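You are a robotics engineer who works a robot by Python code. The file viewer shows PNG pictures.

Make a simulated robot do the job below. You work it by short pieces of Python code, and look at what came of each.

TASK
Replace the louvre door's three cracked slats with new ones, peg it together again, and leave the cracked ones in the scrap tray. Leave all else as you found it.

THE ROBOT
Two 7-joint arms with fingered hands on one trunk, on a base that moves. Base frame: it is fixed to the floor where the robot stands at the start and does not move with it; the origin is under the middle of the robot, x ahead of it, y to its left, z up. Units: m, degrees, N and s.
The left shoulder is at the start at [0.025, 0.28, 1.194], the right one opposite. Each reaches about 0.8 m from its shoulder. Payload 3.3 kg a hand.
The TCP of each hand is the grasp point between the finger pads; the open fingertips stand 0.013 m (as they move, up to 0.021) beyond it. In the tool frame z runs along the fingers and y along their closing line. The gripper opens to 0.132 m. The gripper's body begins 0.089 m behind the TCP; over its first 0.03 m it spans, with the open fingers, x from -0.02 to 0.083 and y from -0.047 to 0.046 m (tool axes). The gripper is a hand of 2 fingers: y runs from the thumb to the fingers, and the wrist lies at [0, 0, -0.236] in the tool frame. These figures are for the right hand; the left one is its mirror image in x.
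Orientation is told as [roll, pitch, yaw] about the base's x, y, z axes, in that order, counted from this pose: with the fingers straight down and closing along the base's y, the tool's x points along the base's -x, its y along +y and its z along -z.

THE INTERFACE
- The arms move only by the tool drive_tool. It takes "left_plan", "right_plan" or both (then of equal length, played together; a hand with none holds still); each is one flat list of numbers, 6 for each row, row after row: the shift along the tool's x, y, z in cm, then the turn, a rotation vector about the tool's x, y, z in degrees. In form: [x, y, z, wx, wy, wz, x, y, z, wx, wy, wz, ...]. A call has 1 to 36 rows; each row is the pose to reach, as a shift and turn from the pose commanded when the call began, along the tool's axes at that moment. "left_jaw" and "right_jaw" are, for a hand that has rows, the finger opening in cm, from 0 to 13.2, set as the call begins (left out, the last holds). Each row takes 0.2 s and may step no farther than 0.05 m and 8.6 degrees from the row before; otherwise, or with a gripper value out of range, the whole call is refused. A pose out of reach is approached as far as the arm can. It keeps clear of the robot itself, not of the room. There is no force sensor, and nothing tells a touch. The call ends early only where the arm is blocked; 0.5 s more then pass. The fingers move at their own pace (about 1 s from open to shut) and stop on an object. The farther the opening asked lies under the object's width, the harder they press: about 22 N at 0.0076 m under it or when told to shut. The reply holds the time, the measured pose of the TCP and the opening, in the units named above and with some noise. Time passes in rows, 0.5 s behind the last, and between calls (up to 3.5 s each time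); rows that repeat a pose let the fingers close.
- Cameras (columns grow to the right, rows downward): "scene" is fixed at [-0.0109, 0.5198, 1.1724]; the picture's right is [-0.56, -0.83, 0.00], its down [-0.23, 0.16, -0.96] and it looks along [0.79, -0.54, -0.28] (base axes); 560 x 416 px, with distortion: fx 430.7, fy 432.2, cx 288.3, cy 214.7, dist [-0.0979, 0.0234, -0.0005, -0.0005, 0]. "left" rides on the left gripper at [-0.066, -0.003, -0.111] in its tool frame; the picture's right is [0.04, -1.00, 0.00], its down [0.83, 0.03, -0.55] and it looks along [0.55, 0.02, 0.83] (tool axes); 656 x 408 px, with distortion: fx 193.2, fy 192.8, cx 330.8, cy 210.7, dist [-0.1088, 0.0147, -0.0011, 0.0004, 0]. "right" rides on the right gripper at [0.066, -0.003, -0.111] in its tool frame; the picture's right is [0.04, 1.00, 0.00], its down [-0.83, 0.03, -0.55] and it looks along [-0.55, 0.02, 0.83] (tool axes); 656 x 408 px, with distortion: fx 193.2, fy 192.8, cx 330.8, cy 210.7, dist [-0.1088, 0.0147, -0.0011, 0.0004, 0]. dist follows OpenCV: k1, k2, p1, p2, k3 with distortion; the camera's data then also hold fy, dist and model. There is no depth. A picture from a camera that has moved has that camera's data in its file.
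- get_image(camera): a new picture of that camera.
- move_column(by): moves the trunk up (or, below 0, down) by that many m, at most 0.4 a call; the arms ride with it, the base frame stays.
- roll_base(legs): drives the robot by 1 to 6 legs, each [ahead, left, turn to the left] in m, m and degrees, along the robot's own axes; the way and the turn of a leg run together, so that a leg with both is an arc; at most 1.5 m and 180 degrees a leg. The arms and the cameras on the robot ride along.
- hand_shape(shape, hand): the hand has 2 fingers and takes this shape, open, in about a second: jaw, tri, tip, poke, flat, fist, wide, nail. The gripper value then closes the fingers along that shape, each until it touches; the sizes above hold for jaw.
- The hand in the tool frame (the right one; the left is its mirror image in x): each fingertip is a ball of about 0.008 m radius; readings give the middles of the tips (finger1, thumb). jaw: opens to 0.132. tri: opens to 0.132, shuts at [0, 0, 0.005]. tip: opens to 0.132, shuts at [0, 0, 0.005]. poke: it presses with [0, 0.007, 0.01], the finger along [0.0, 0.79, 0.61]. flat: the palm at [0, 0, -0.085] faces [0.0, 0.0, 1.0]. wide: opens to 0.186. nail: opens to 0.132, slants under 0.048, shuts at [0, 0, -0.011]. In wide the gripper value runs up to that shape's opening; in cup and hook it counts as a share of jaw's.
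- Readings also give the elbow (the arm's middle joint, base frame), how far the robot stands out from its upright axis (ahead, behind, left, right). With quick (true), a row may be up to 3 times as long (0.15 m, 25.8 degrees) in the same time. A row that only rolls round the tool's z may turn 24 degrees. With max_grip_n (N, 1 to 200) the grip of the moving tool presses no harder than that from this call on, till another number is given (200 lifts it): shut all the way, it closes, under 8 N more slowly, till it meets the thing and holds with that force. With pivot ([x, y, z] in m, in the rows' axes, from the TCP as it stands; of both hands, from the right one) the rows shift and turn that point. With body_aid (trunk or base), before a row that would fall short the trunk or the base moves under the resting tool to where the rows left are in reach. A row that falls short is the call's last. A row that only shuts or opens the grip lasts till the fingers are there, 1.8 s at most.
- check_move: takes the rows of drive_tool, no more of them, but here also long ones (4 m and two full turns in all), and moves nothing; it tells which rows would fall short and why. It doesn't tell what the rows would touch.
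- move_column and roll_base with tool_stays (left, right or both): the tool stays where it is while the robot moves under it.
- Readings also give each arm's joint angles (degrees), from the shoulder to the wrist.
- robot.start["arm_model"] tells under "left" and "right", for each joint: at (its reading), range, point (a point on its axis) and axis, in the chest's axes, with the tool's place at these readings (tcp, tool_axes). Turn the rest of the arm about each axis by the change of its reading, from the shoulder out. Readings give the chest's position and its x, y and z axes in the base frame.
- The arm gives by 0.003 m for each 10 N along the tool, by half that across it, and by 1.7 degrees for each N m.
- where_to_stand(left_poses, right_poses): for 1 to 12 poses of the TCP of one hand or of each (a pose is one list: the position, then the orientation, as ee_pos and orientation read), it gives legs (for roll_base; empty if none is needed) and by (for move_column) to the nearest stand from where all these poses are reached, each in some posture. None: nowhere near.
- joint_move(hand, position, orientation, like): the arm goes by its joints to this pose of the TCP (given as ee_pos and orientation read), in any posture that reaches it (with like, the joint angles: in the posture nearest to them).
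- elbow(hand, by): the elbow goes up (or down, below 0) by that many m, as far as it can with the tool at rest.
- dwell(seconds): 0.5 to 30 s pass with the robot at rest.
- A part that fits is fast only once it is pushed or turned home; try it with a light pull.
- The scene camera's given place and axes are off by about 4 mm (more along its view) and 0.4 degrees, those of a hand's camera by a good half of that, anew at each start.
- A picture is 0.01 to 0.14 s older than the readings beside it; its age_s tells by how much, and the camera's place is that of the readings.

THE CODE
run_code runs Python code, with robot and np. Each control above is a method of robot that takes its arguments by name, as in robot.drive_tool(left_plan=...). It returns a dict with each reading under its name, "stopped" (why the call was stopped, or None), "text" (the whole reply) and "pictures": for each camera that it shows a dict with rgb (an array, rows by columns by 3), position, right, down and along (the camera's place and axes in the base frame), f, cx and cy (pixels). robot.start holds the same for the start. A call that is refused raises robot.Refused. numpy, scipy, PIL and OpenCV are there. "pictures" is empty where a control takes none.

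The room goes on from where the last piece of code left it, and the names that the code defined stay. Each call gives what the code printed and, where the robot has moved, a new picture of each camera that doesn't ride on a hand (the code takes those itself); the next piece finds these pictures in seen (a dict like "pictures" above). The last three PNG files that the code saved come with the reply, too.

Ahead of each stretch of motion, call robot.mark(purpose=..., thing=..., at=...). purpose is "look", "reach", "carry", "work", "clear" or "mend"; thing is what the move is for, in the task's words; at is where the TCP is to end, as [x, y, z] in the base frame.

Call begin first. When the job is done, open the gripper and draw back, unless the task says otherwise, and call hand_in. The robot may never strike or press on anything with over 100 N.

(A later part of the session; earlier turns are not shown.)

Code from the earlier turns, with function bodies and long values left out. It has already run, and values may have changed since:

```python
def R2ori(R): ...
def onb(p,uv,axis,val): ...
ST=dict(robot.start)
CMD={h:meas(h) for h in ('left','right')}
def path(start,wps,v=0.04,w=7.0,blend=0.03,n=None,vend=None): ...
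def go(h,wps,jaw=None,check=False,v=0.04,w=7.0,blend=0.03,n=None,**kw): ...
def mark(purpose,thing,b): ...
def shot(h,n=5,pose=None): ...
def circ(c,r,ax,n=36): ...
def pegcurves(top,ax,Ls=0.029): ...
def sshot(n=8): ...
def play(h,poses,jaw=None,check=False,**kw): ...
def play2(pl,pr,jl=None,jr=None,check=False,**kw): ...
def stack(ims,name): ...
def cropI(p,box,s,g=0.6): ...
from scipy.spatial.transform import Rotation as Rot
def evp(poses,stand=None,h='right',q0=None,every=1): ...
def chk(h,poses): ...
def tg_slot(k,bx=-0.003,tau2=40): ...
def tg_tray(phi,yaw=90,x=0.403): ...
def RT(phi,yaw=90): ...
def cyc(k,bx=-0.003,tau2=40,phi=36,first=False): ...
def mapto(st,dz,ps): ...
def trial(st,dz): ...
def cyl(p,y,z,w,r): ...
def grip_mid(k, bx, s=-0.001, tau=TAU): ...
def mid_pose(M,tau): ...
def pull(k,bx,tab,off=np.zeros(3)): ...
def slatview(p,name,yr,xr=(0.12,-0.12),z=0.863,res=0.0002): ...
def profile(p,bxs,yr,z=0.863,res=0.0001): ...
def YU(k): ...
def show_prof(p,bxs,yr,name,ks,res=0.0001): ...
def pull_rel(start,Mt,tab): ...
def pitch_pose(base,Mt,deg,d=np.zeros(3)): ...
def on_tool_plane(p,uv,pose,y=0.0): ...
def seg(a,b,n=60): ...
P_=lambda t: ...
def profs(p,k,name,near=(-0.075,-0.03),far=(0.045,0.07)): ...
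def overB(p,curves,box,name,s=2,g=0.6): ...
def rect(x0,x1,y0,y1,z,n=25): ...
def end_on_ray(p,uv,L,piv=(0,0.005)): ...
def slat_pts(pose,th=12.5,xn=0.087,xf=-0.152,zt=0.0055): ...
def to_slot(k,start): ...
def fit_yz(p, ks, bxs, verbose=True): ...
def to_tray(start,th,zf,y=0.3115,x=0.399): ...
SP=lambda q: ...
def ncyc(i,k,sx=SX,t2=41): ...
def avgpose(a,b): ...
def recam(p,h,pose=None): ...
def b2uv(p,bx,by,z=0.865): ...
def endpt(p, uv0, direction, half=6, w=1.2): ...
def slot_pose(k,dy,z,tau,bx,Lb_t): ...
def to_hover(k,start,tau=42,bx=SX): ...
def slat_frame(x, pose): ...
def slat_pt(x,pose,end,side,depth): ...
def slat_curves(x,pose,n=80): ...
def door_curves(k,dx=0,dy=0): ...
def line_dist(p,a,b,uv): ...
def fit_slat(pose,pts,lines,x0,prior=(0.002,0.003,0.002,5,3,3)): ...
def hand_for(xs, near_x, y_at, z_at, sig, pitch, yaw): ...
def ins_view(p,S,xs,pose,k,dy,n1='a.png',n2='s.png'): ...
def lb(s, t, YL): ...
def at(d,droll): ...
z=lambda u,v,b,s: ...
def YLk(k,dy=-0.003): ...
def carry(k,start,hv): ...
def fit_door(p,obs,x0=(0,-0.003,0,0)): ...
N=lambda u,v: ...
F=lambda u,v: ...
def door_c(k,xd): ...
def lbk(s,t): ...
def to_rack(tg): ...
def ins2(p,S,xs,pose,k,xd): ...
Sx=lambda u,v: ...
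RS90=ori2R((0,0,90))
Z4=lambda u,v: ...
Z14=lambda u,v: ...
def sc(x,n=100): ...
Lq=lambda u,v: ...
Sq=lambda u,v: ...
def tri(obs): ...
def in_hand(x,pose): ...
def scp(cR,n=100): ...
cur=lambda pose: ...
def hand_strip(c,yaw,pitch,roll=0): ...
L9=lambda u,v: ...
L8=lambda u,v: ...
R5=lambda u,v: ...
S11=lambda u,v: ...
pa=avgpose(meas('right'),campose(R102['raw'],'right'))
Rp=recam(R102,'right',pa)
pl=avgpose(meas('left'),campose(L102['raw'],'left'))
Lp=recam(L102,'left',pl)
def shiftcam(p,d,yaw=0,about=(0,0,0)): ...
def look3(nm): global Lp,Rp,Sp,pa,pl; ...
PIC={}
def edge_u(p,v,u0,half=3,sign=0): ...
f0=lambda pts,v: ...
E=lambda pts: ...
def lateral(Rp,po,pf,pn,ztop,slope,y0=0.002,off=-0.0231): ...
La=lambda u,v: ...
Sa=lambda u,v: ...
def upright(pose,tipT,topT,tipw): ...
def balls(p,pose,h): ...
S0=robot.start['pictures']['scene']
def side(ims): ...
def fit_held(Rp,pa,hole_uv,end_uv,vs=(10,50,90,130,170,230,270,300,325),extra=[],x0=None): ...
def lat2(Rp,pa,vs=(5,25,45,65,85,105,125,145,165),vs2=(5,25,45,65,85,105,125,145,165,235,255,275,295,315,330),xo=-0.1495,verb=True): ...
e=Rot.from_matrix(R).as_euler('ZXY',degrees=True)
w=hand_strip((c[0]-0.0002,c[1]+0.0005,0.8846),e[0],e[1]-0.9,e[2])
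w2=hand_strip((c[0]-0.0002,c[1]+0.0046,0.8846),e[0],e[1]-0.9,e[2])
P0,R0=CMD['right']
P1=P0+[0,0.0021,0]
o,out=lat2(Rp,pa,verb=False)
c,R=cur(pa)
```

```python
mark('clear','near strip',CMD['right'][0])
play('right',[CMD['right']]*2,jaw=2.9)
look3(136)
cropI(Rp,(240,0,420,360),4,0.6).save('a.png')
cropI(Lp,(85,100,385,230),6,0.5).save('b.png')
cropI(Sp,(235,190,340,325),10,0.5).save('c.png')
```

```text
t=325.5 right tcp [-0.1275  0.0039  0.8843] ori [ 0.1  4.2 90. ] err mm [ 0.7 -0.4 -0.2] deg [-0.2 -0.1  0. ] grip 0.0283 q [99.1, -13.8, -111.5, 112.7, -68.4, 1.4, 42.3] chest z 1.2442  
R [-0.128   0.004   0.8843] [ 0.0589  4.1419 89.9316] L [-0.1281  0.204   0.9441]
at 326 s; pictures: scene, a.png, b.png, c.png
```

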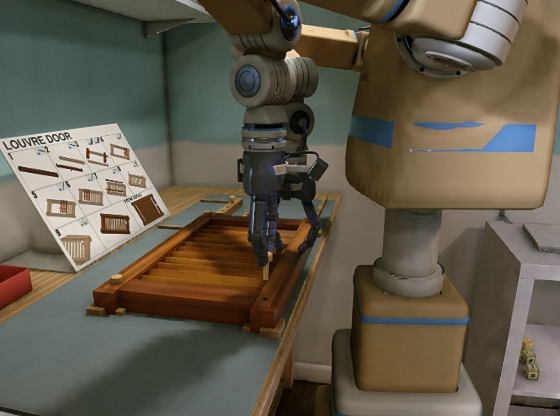

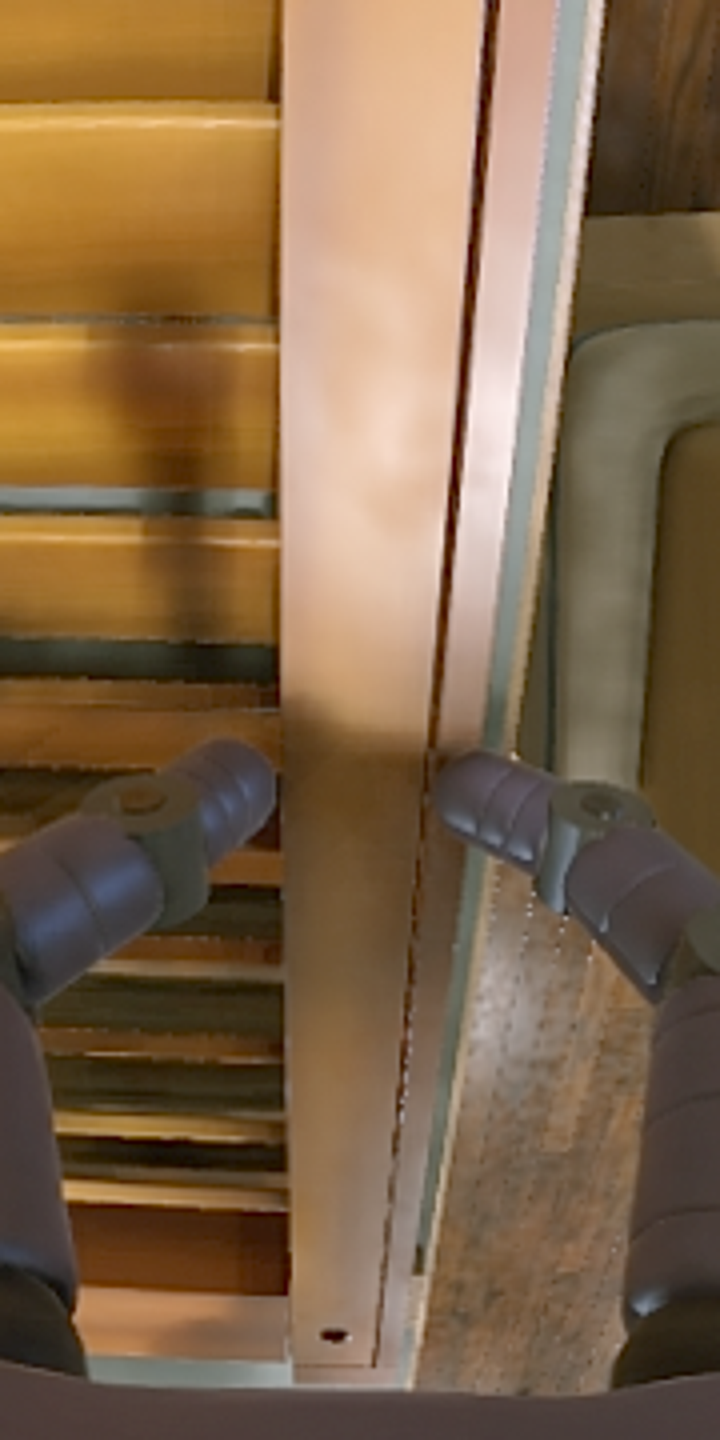

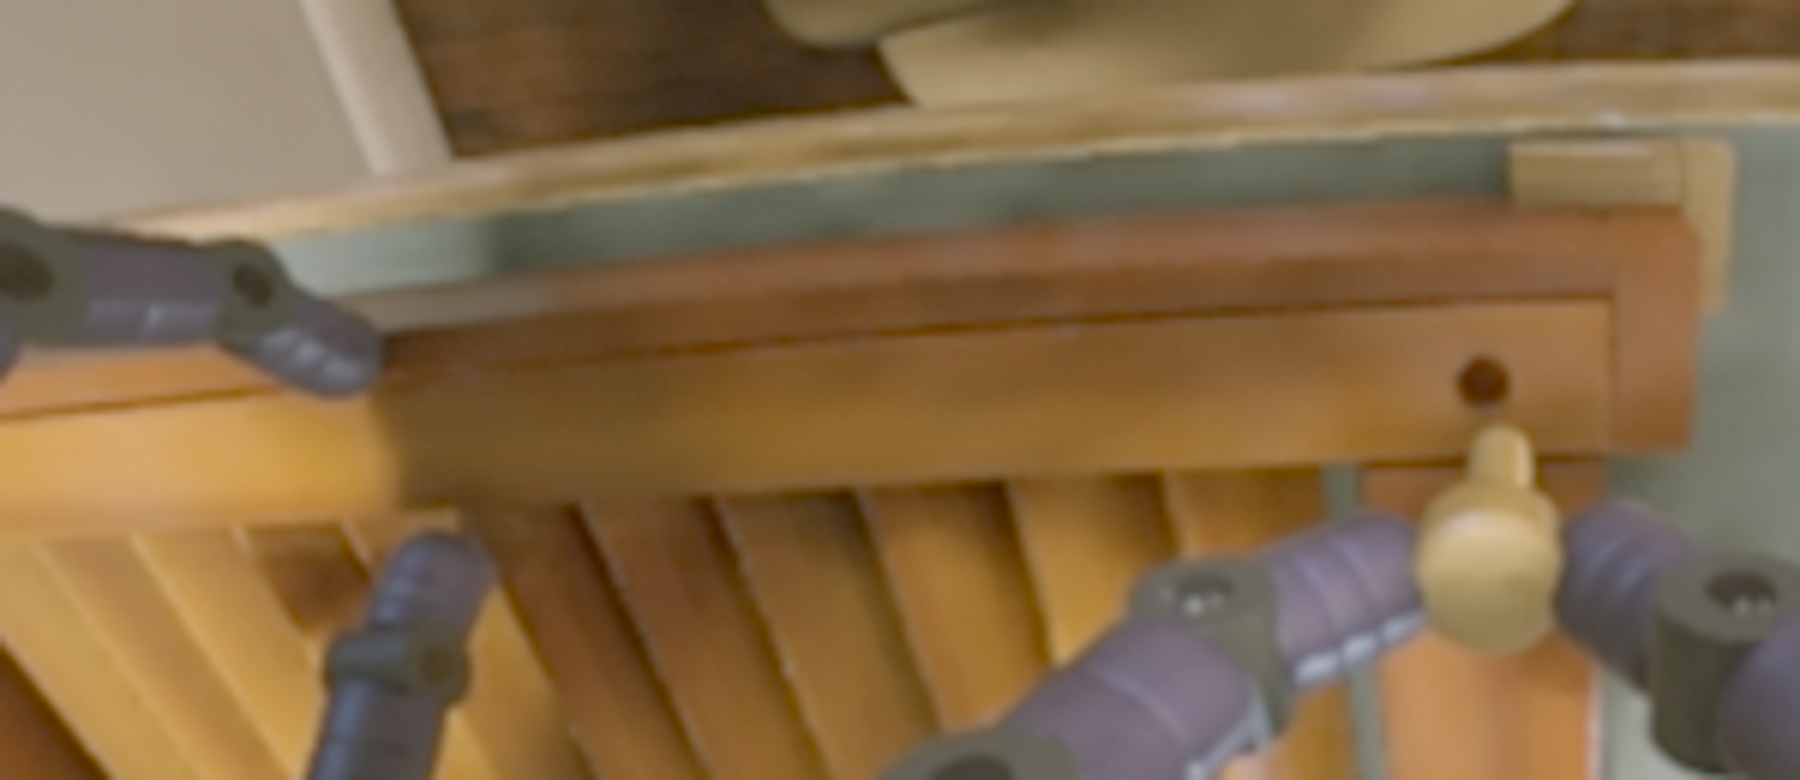

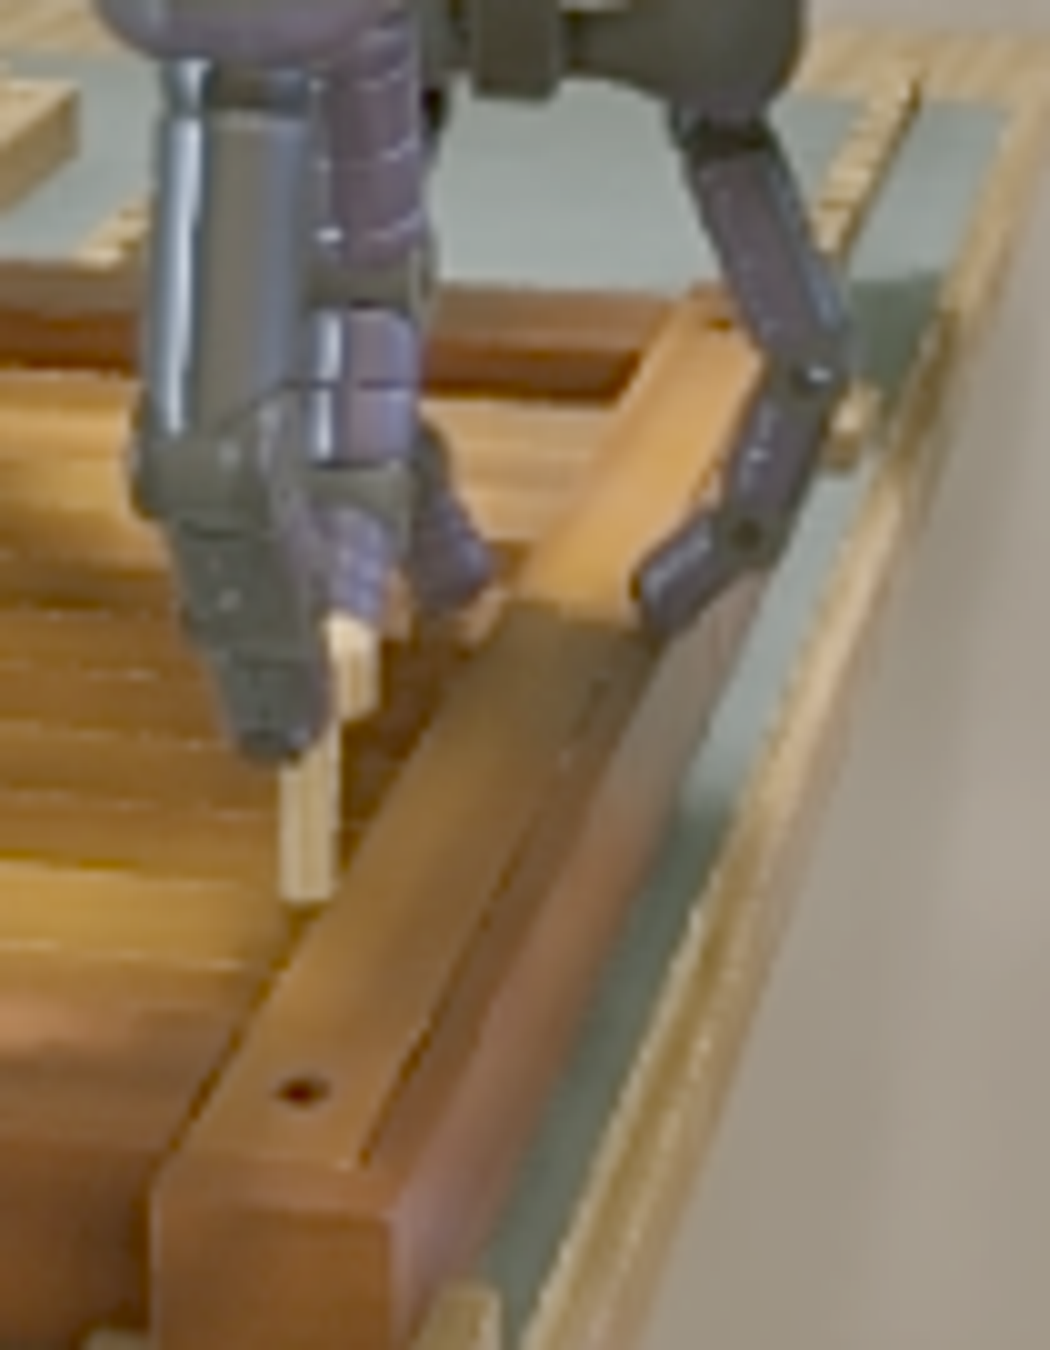

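```python
for v in (5,30,60,90,120,150,180,240,270,300,325):
    uf=edge_u(Rp,v,310.3+v*0.006,2)
    print(v,round(uf,1),np.round(onb(Rp,(uf,v),2,0.8705),4),end=' | ')
    im=(np.asarray(Rp['rgb']).astype(float)[v-1:v+2].mean((0,2)))
    u0=int(362.5-v*0.087); print(u0,np.round(im[u0-5:u0+7]).astype(int))
cropI(Rp,(300,0,390,60),14,0.6).save('a.png')
stack([cropI(S0,(285,208,330,238),24,0.6),cropI(sshot(20),(285,208,330,238),24,0.6)],'b.png')
```

```text
5 310.1 [-0.1143 -0.1034  0.8705] | 362 [156 157 161 139  35  13  18  72 143 138 136 136]
30 310.1 [-0.1143 -0.0918  0.8705] | 359 [165 164 164 166 158  52   9  18  73 146 150 148]
60 309.7 [-0.1143 -0.0771  0.8705] | 357 [166 163 164 166 151  26  13  35 109 183 175 174]
90 309.5 [-0.1142 -0.0615  0.8705] | 354 [163 163 162 163 167 104  17  13  70 169 205 200]
120 309.6 [-0.1142 -0.0447  0.8705] | 352 [161 159 159 162 166  54   7  19 133 203 192 190]
150 309.8 [-0.1142 -0.026   0.8705] | 349 [157 157 154 153 160 114  20  16  67 140 156 154]
180 310.6 [-0.1146 -0.005   0.8705] | 346 [88 89 89 88 90 95 32 16 30 65 78 75]
240 309.9 [-0.1132  0.0486  0.8705] | 341 [38 38 37 38 38 43 13 23 37 36 35 36]
270 310.6 [-0.1132  0.0846  0.8705] | 339 [63 62 62 63 64 55 26 80 61 59 61 61]
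300 312.3 [-0.114   0.1311  0.8705] | 336 [78 80 80 81 81 80 52 55 81 80 85 88]
325 312.3 [-0.1131  0.1826  0.8705] | 334 [ 91  94  95  98 103  77  36 112 110 110 112 118]
at 326 s; pictures: a.png, b.png
```

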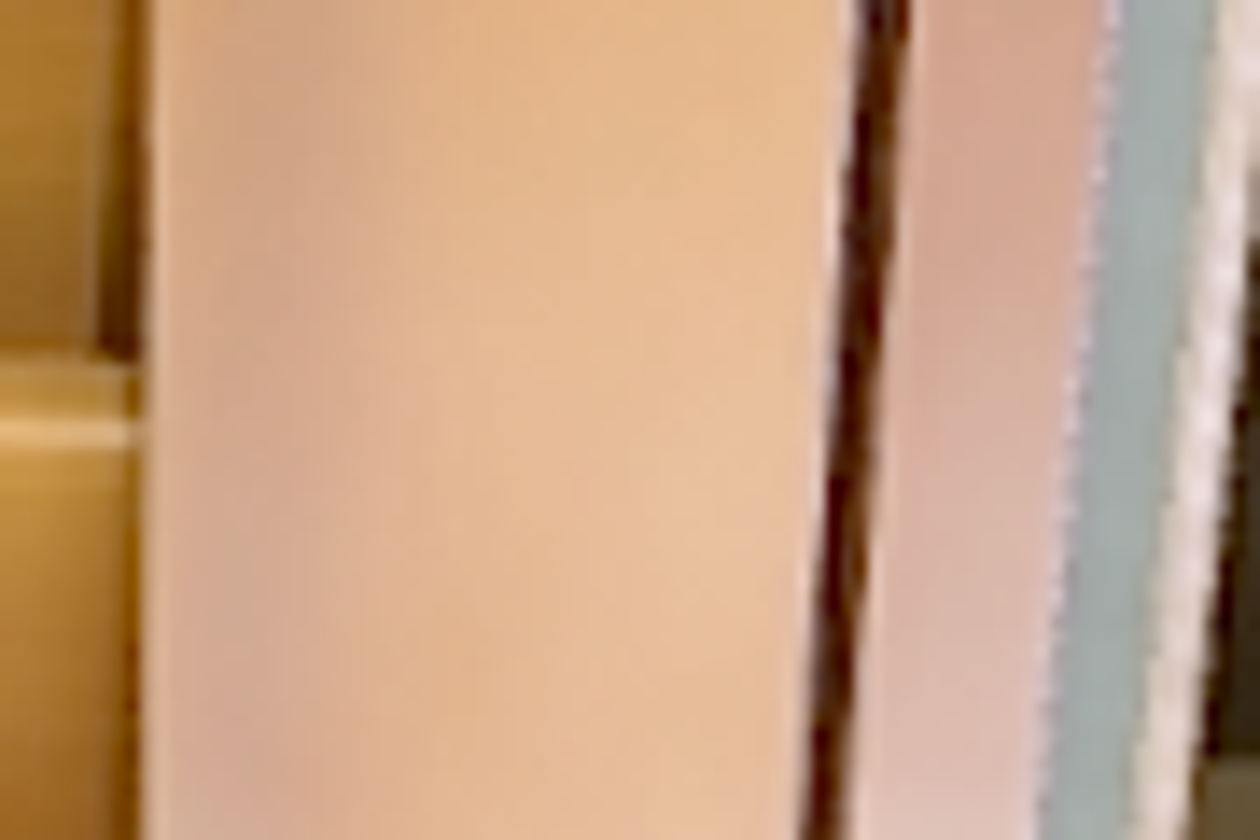

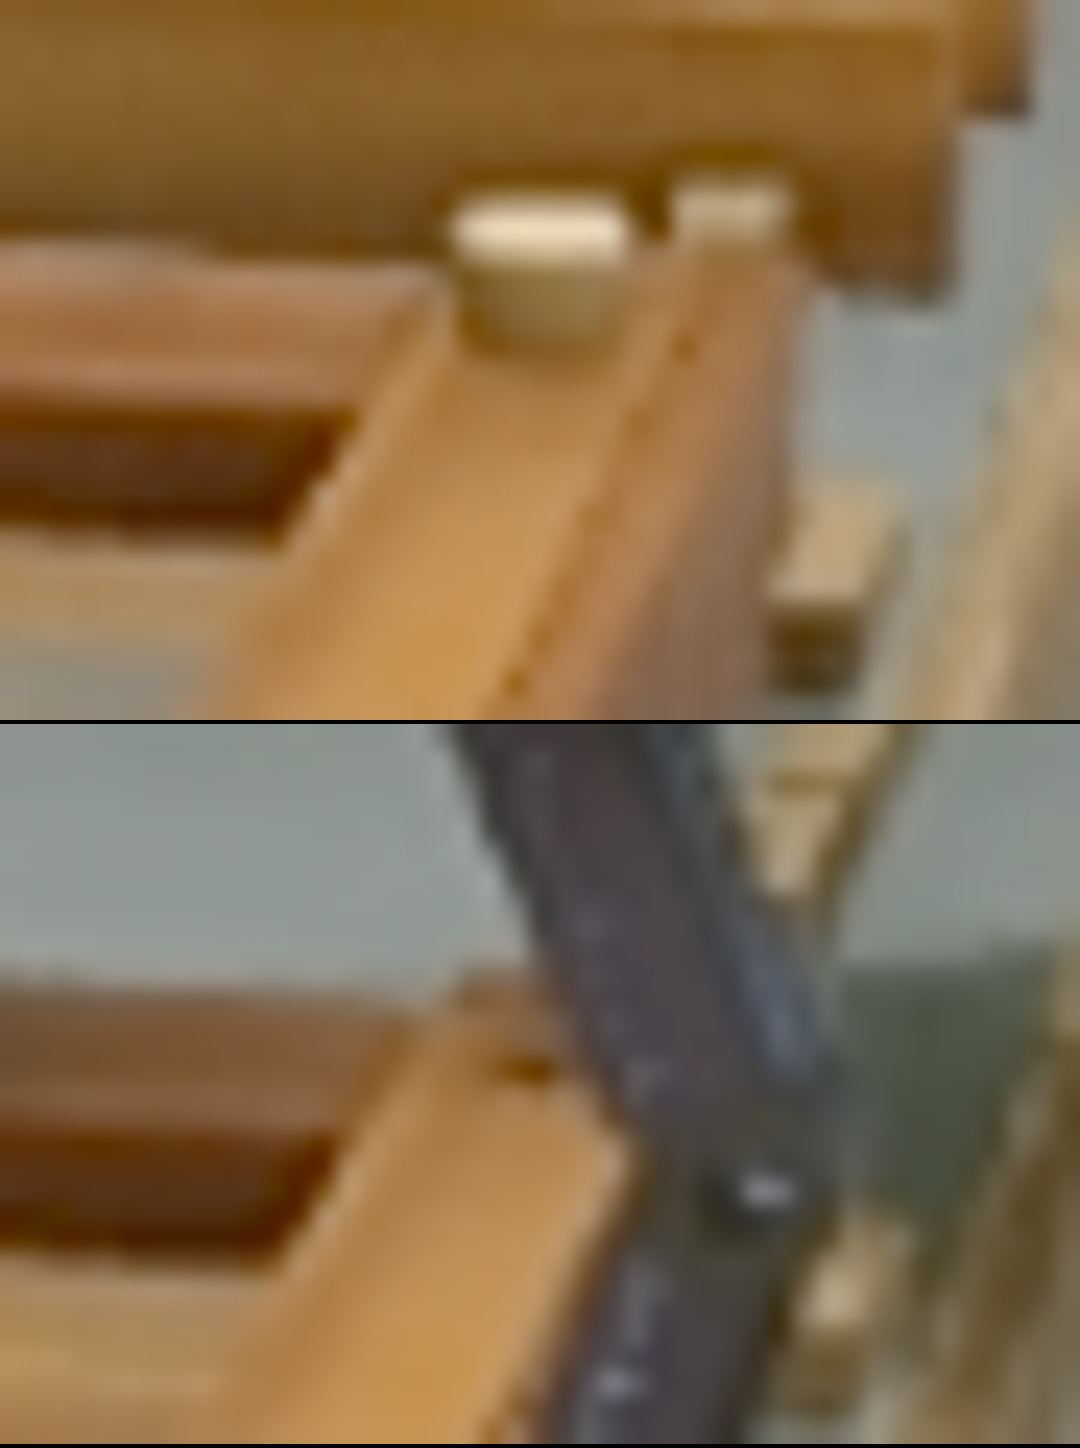

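```python
L20=shot('left',20); L20=recam(L20,'left',pl); S20=sshot(20)
cropI(L20,(305,150,365,215),18,0.55).save('a.png')
cropI(S20,(248,245,288,305),20,0.55).save('b.png')
print(ST['left_fingertips'],ST['left_grip_width'],pl)
```

```text
[[-0.0002, 0.0135, 0.0056], [0.0, -0.013, 0.0042]] 0.0119 (array([-0.1281,  0.204 ,  0.9441]), array([[ 1.    ,  0.0024, -0.    ],
       [ 0.0024, -1.    , -0.0013],
       [-0.    ,  0.0013, -1.    ]]))
at 326 s; pictures: a.png, b.png
```

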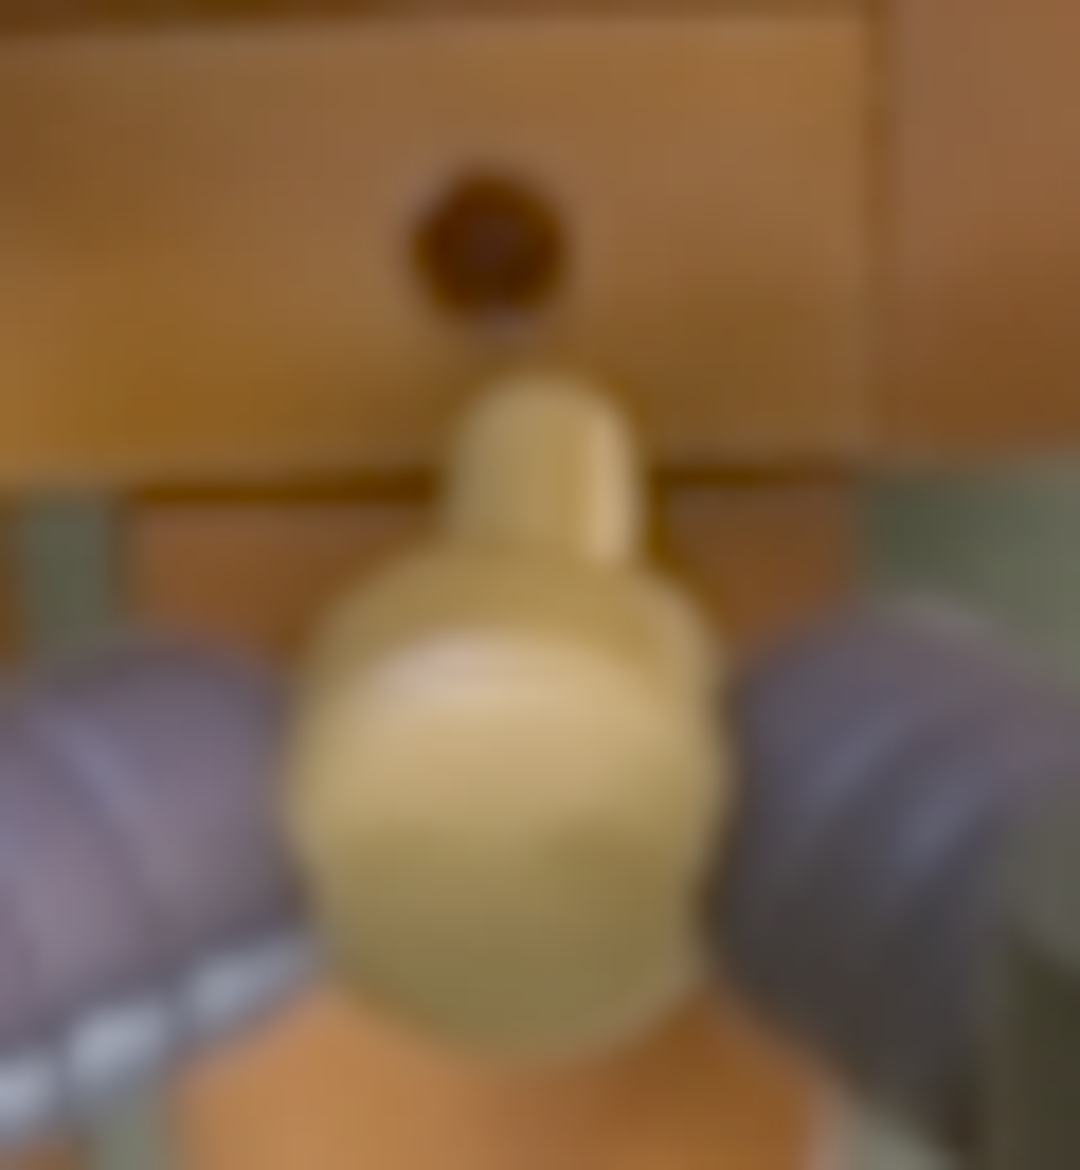

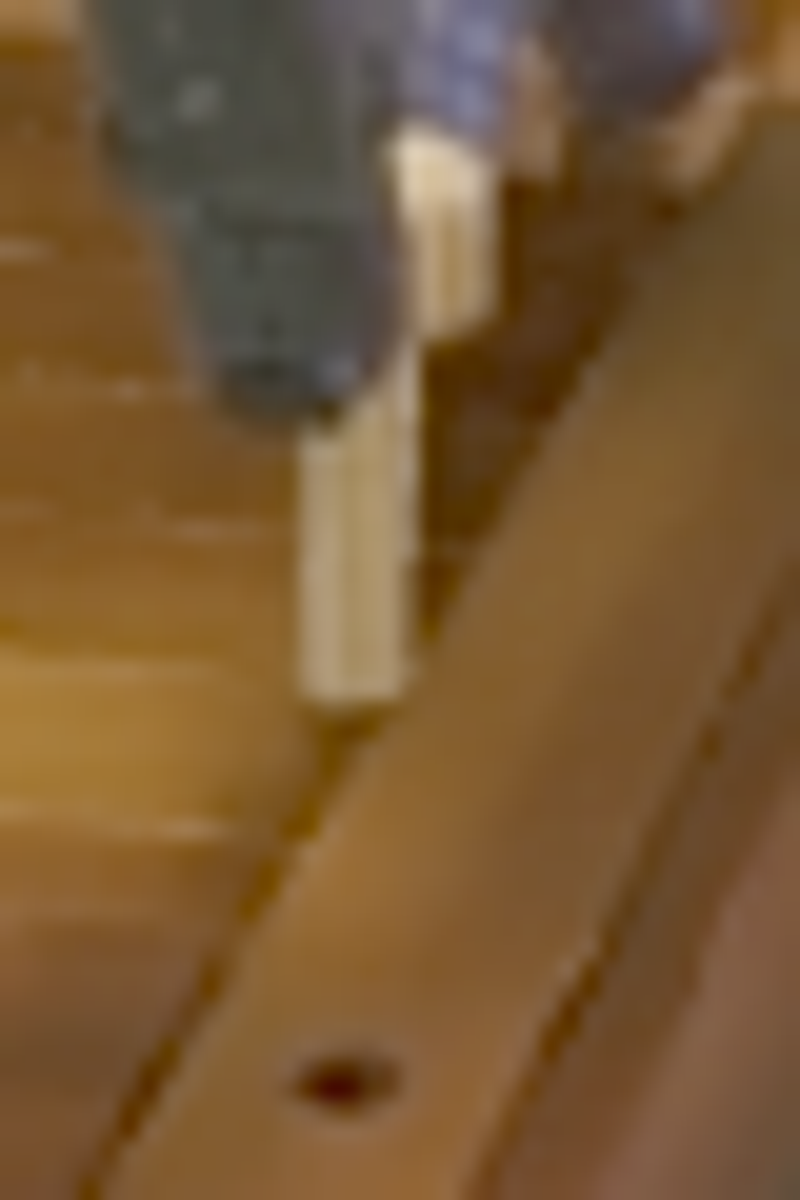

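```python
lb=(305,150);sb=(248,245)
hNL=tri([(L20,z(490,252,lb,18)),(S20,z(347,1083,sb,20))]); print(onb(L20,z(490,252,lb,18),2,0.8705))
tip=tri([(L20,z(547,452,lb,18)),(S20,z(354,685,sb,20))])
top=tri([(L20,z(508,850,lb,18)),(S20,z(372,165,sb,20))])
print('len',np.linalg.norm(top-tip),'tool',pl[1].T@(top-pl[0]),pl[1].T@(tip-pl[0]))
a=overB(L20,pegcurves(top,tip-top)+[circ(hNL,0.0045,np.array([0,0,1.]))],(305,150,365,215),None,16,0.55)
b=overB(S20,pegcurves(top,tip-top)+[circ(hNL,0.0045,np.array([0,0,1.]))],(248,245,288,305),None,17,0.55)
side([a,b]).save('a.png')
```

```text
[-0.127   0.2029  0.8701] [-0. -0. -0. -0.]
[-0.1271  0.2029  0.8705]
[-0.1291  0.2055  0.904 ] [0.  0.2 0.3 0.1]
[-0.1305  0.2034  0.9442] [0.  0.1 0.3 0.2]
len 0.040305071023526685 tool [-0.0024  0.0006 -0.0001] [-0.001  -0.0016  0.0401]
at 326 s; pictures: a.png
```

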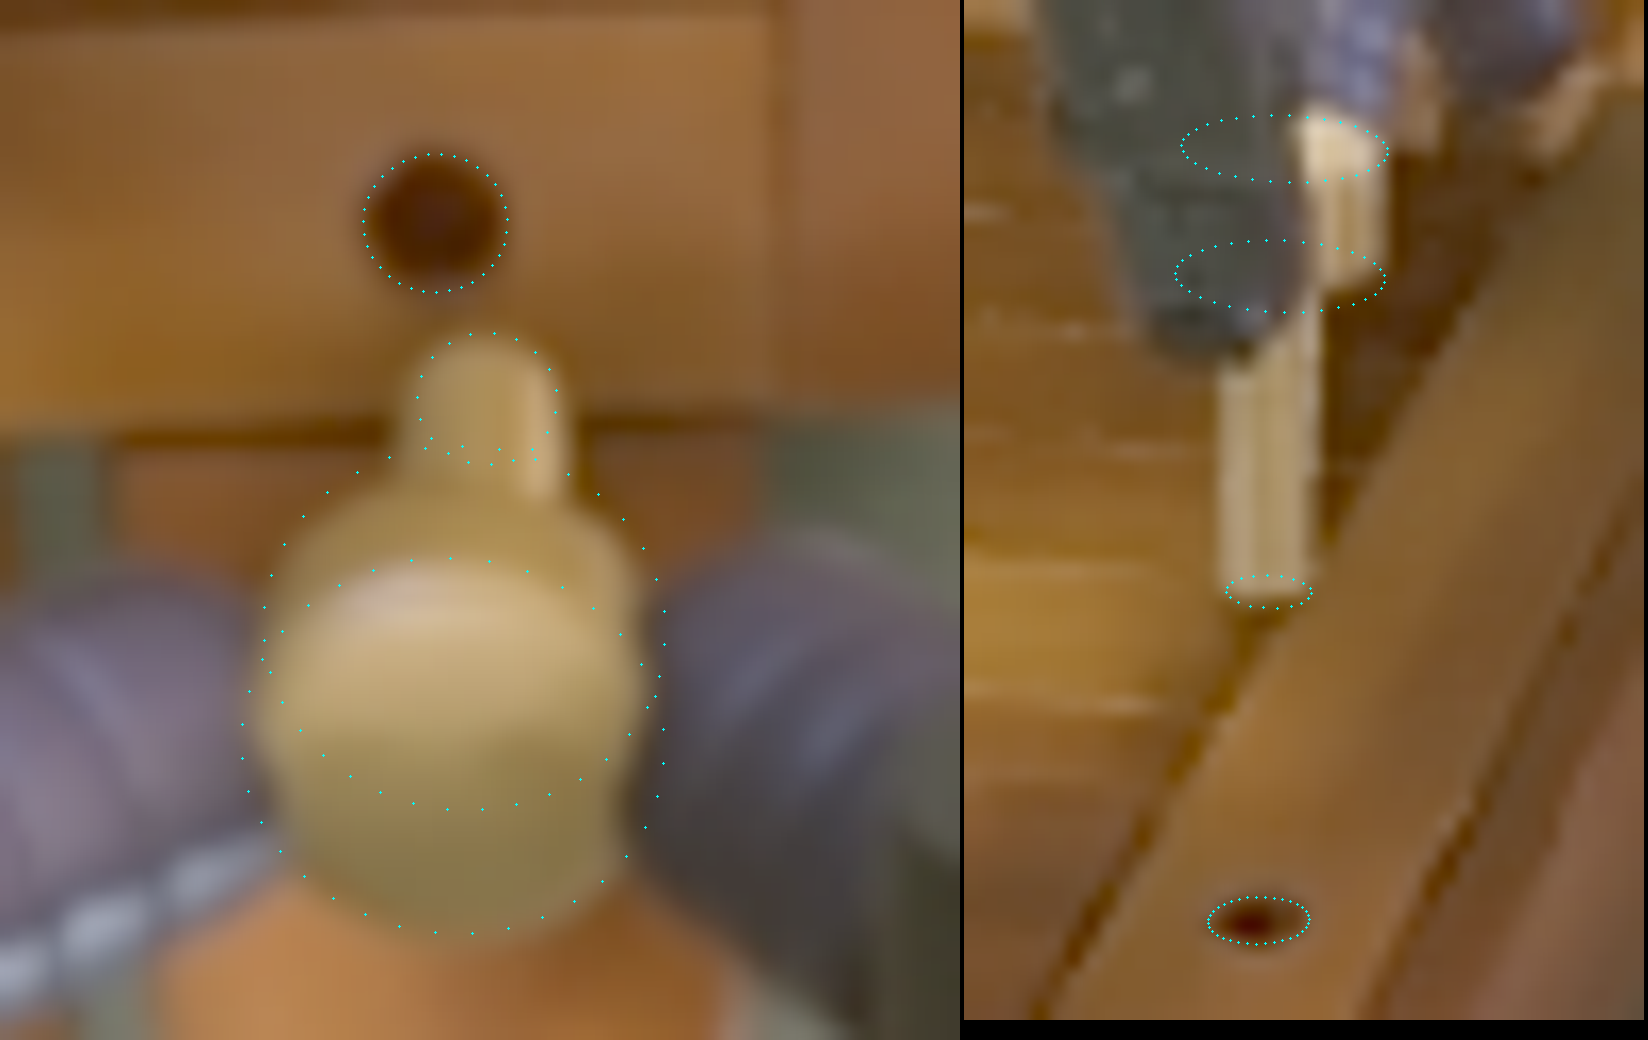

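```python
topL=pl[1].T@(top-pl[0]); tipL=pl[1].T@(tip-pl[0])
CMD['right']=(pa[0].copy(),pa[1].copy()); CMD['left']=(pl[0].copy(),pl[1].copy())
P,R=upright(pl,tipL,topL,(-0.1272,0.2027,0.8745)); print(P,R2ori(R))
wr=[((-0.110,-0.025,0.928),RS90),((0.1247,-0.3948,0.928),RS90),((0.1247,-0.3948,0.892),RS90)]
pr_=path(CMD['right'],wr,v=0.035); pl_=path(CMD['left'],[(P,R)],n=len(pr_))
print(len(pr_),chk('right',pr_),chk('left',pl_))
mark('carry','near left peg',P)
r=play2(pl_,pr_,None,None)
look3(137)
top=pl[0]+pl[1]@topL; tip=pl[0]+pl[1]@tipL; print(top,tip)
a=overB(Lp,pegcurves(top,tip-top)+[circ(hNL,0.0045,np.array([0,0,1.]))],(305,150,365,215),None,16,0.55)
b=overB(Sp,pegcurves(top,tip-top)+[circ(hNL,0.0045,np.array([0,0,1.]))],(248,260,288,310),None,20,0.55)
side([a,b]).save('a.png')
t3=np.array([0.1247,-0.3948,0.872])
overB(Rp,balls(Rp,pa,'right')+pegcurves(t3,[0,0,-1])[:2],(280,140,385,220),'b.png',10)
overB(Sp,balls(Sp,pa,'right')+pegcurves(t3,[0,0,-1])[:2],(210,175,255,215),'c.png',20)
```

```text
[-0.1248  0.2033  0.9146] [   3.0816   -1.9491 -179.9158]
17 every row is in reach every row is in reach
t=330.0 left tcp [-0.1251  0.202   0.9147] ori [   2.8   -2.  -179.9] err mm [-0.2 -1.3  0.1] deg [0.3 0.1 0.1] grip 0.0106 q [103.5, 18.6, -111.8, 133.0, -65.7, -1.9, 104.0] chest z 1.2428  
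t=330.0 right tcp [ 0.1239 -0.3936  0.892 ] ori [-0.1  0.  89.9] err mm [-0.8  1.2 -0. ] deg [-0.  -0.1 -0. ] grip 0.0276 q [104.5, 51.4, -127.4, 78.0, -65.2, 13.4, -55.5] chest z 1.2428  
R [ 0.1233 -0.394   0.8922] [-0.1343  0.0142 89.9056] L [-0.1251  0.2015  0.9149]
[-0.1275  0.201   0.9151] [-0.1275  0.2011  0.8748]
at 330 s; pictures: scene, a.png, b.png, c.png
```

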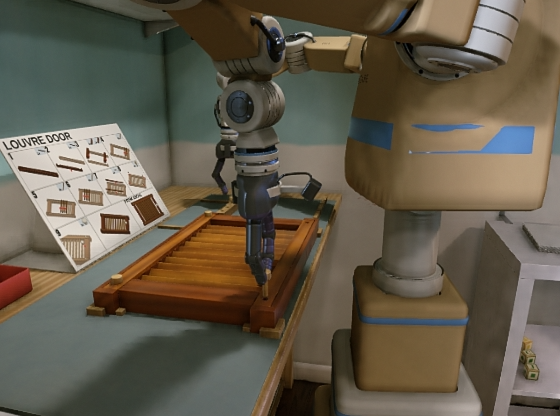

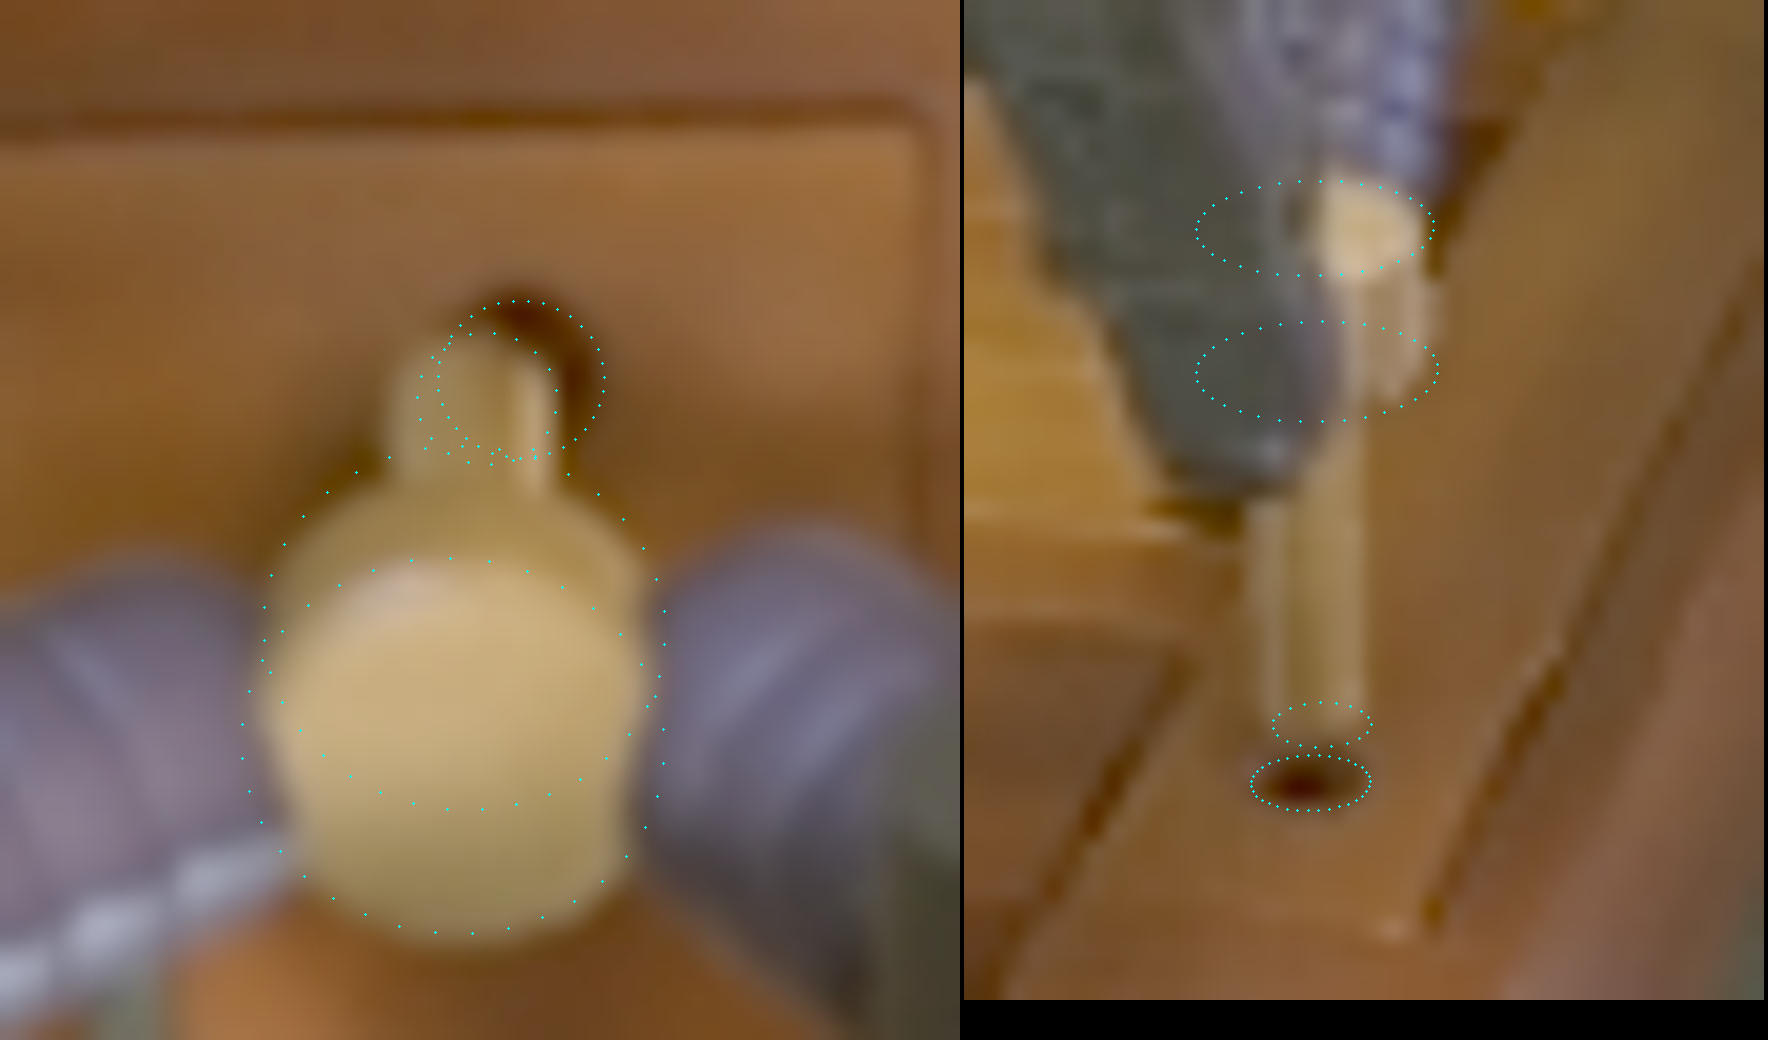

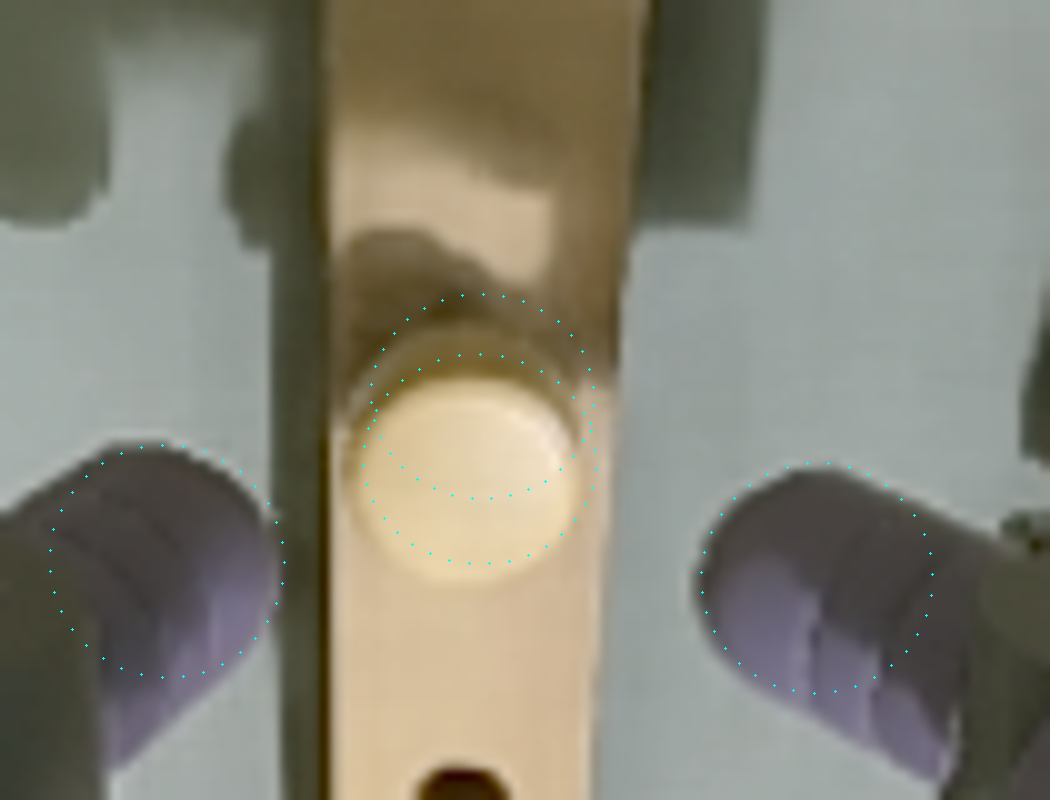

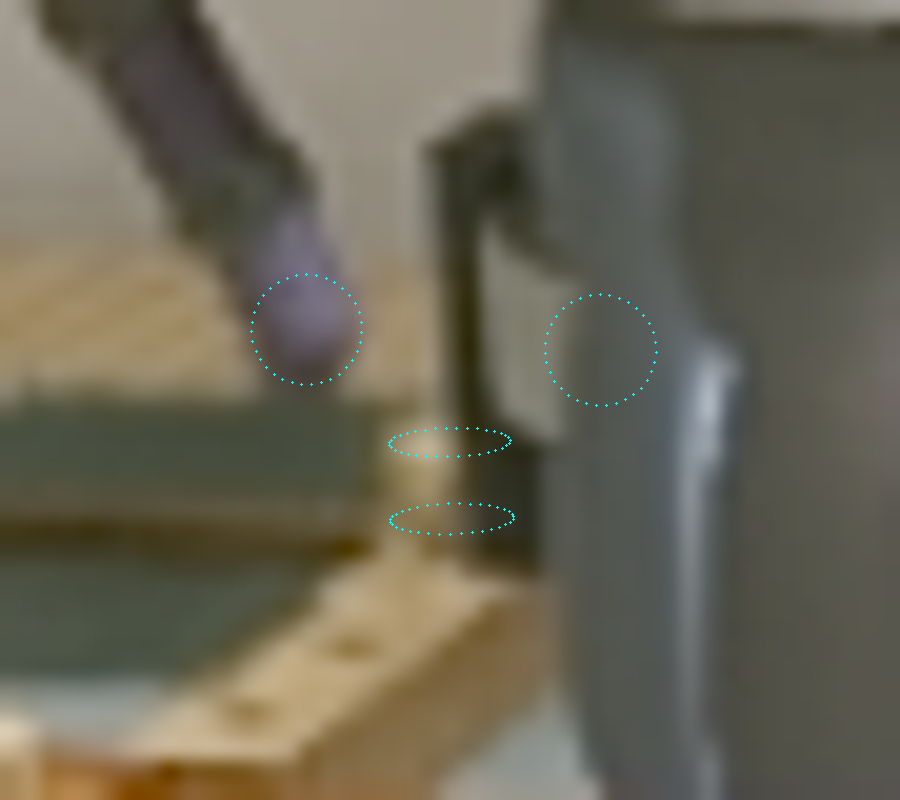

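```python
t3=tri([(Rp,z(468,482,(280,140),10)),(PIC[128][0],z(1178,636,(200,0),5)),(PIC[131][0],z(1090,622,(200,0),5))])
for zt in (0.870,0.872,0.874): print(onb(Rp,z(468,482,(280,140),10),2,zt))
print(onb(Lp,z(522,372,(305,150),16),2,0.8705),onb(Lp,z(478,398,(305,150),16),2,tip[2]))
print(tri([(Lp,z(522,372,(305,150),16)),(Sp,z(1311-964,783,(248,260),20))]))
print(tri([(Lp,z(478,398,(305,150),16)),(Sp,z(1313-964,722,(248,260),20))]))
```

```text
[ 0.1256 -0.3947  0.8742] [-0.1 -0.3  0.2  0.9 -0.2 -0.8]
[ 0.1256 -0.3924  0.87  ]
[ 0.1256 -0.3934  0.872 ]
[ 0.1255 -0.3944  0.874 ]
[-0.1276  0.2029  0.8705] [-0.1278  0.2007  0.8748]
[-0.1273  0.2029  0.87  ] [0.  0.1 0.2 0.1]
[-0.1273  0.2029  0.87  ]
[-0.1272  0.2007  0.8738] [0.  0.2 0.4 0.2]
[-0.1272  0.2007  0.8738]
at 330 s; pictures: none, as the robot has not moved
```

```python
CMD['right']=(pa[0].copy(),pa[1].copy())
PL,RL=CMD['left']
gR=np.array([0.1254,-0.395,0.8735])
mark('reach','near right peg',gR)
r=play2(path(CMD['left'],[(PL+[0.0,0.0022,-0.0015],RL)],n=4),path(CMD['right'],[(gR,RS90)],n=4))
look3(138)
top=pl[0]+pl[1]@topL; tip=pl[0]+pl[1]@tipL; print(top,tip)
a=overB(Lp,[circ(hNL,0.0045,np.array([0,0,1.]))],(305,150,365,215),None,16,0.55)
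b=overB(Sp,[circ(hNL,0.0045,np.array([0,0,1.]))],(248,260,288,310),None,20,0.55)
side([a,b]).save('a.png')
overB(Rp,balls(Rp,pa,'right')+pegcurves(t3,[0,0,-1])[:2],(280,150,385,230),'b.png',10)
```

```text
t=331.1 left tcp [-0.1235  0.2038  0.9139] ori [   2.8   -2.  -179.9] err mm [ 1.3 -1.7  0.8] deg [0.3 0.1 0.1] grip 0.0106 q [103.2, 19.1, -112.1, 133.0, -65.7, -2.4, 103.5] chest z 1.2428  
t=331.1 right tcp [ 0.1267 -0.3956  0.8746] ori [ 0.1  0.  89.7] err mm [ 1.3 -0.6  1.1] deg [ 0.   0.1 -0.2] grip 0.0276 q [99.5, 50.6, -124.3, 74.0, -64.6, 12.6, -57.6] chest z 1.2428  
R [ 0.1265 -0.3959  0.8744] [ 0.1168 -0.0102 89.8049] L [-0.1248  0.2034  0.9136]
[-0.1272  0.2029  0.9138] [-0.1272  0.203   0.8735]
at 331 s; pictures: scene, a.png, b.png
```

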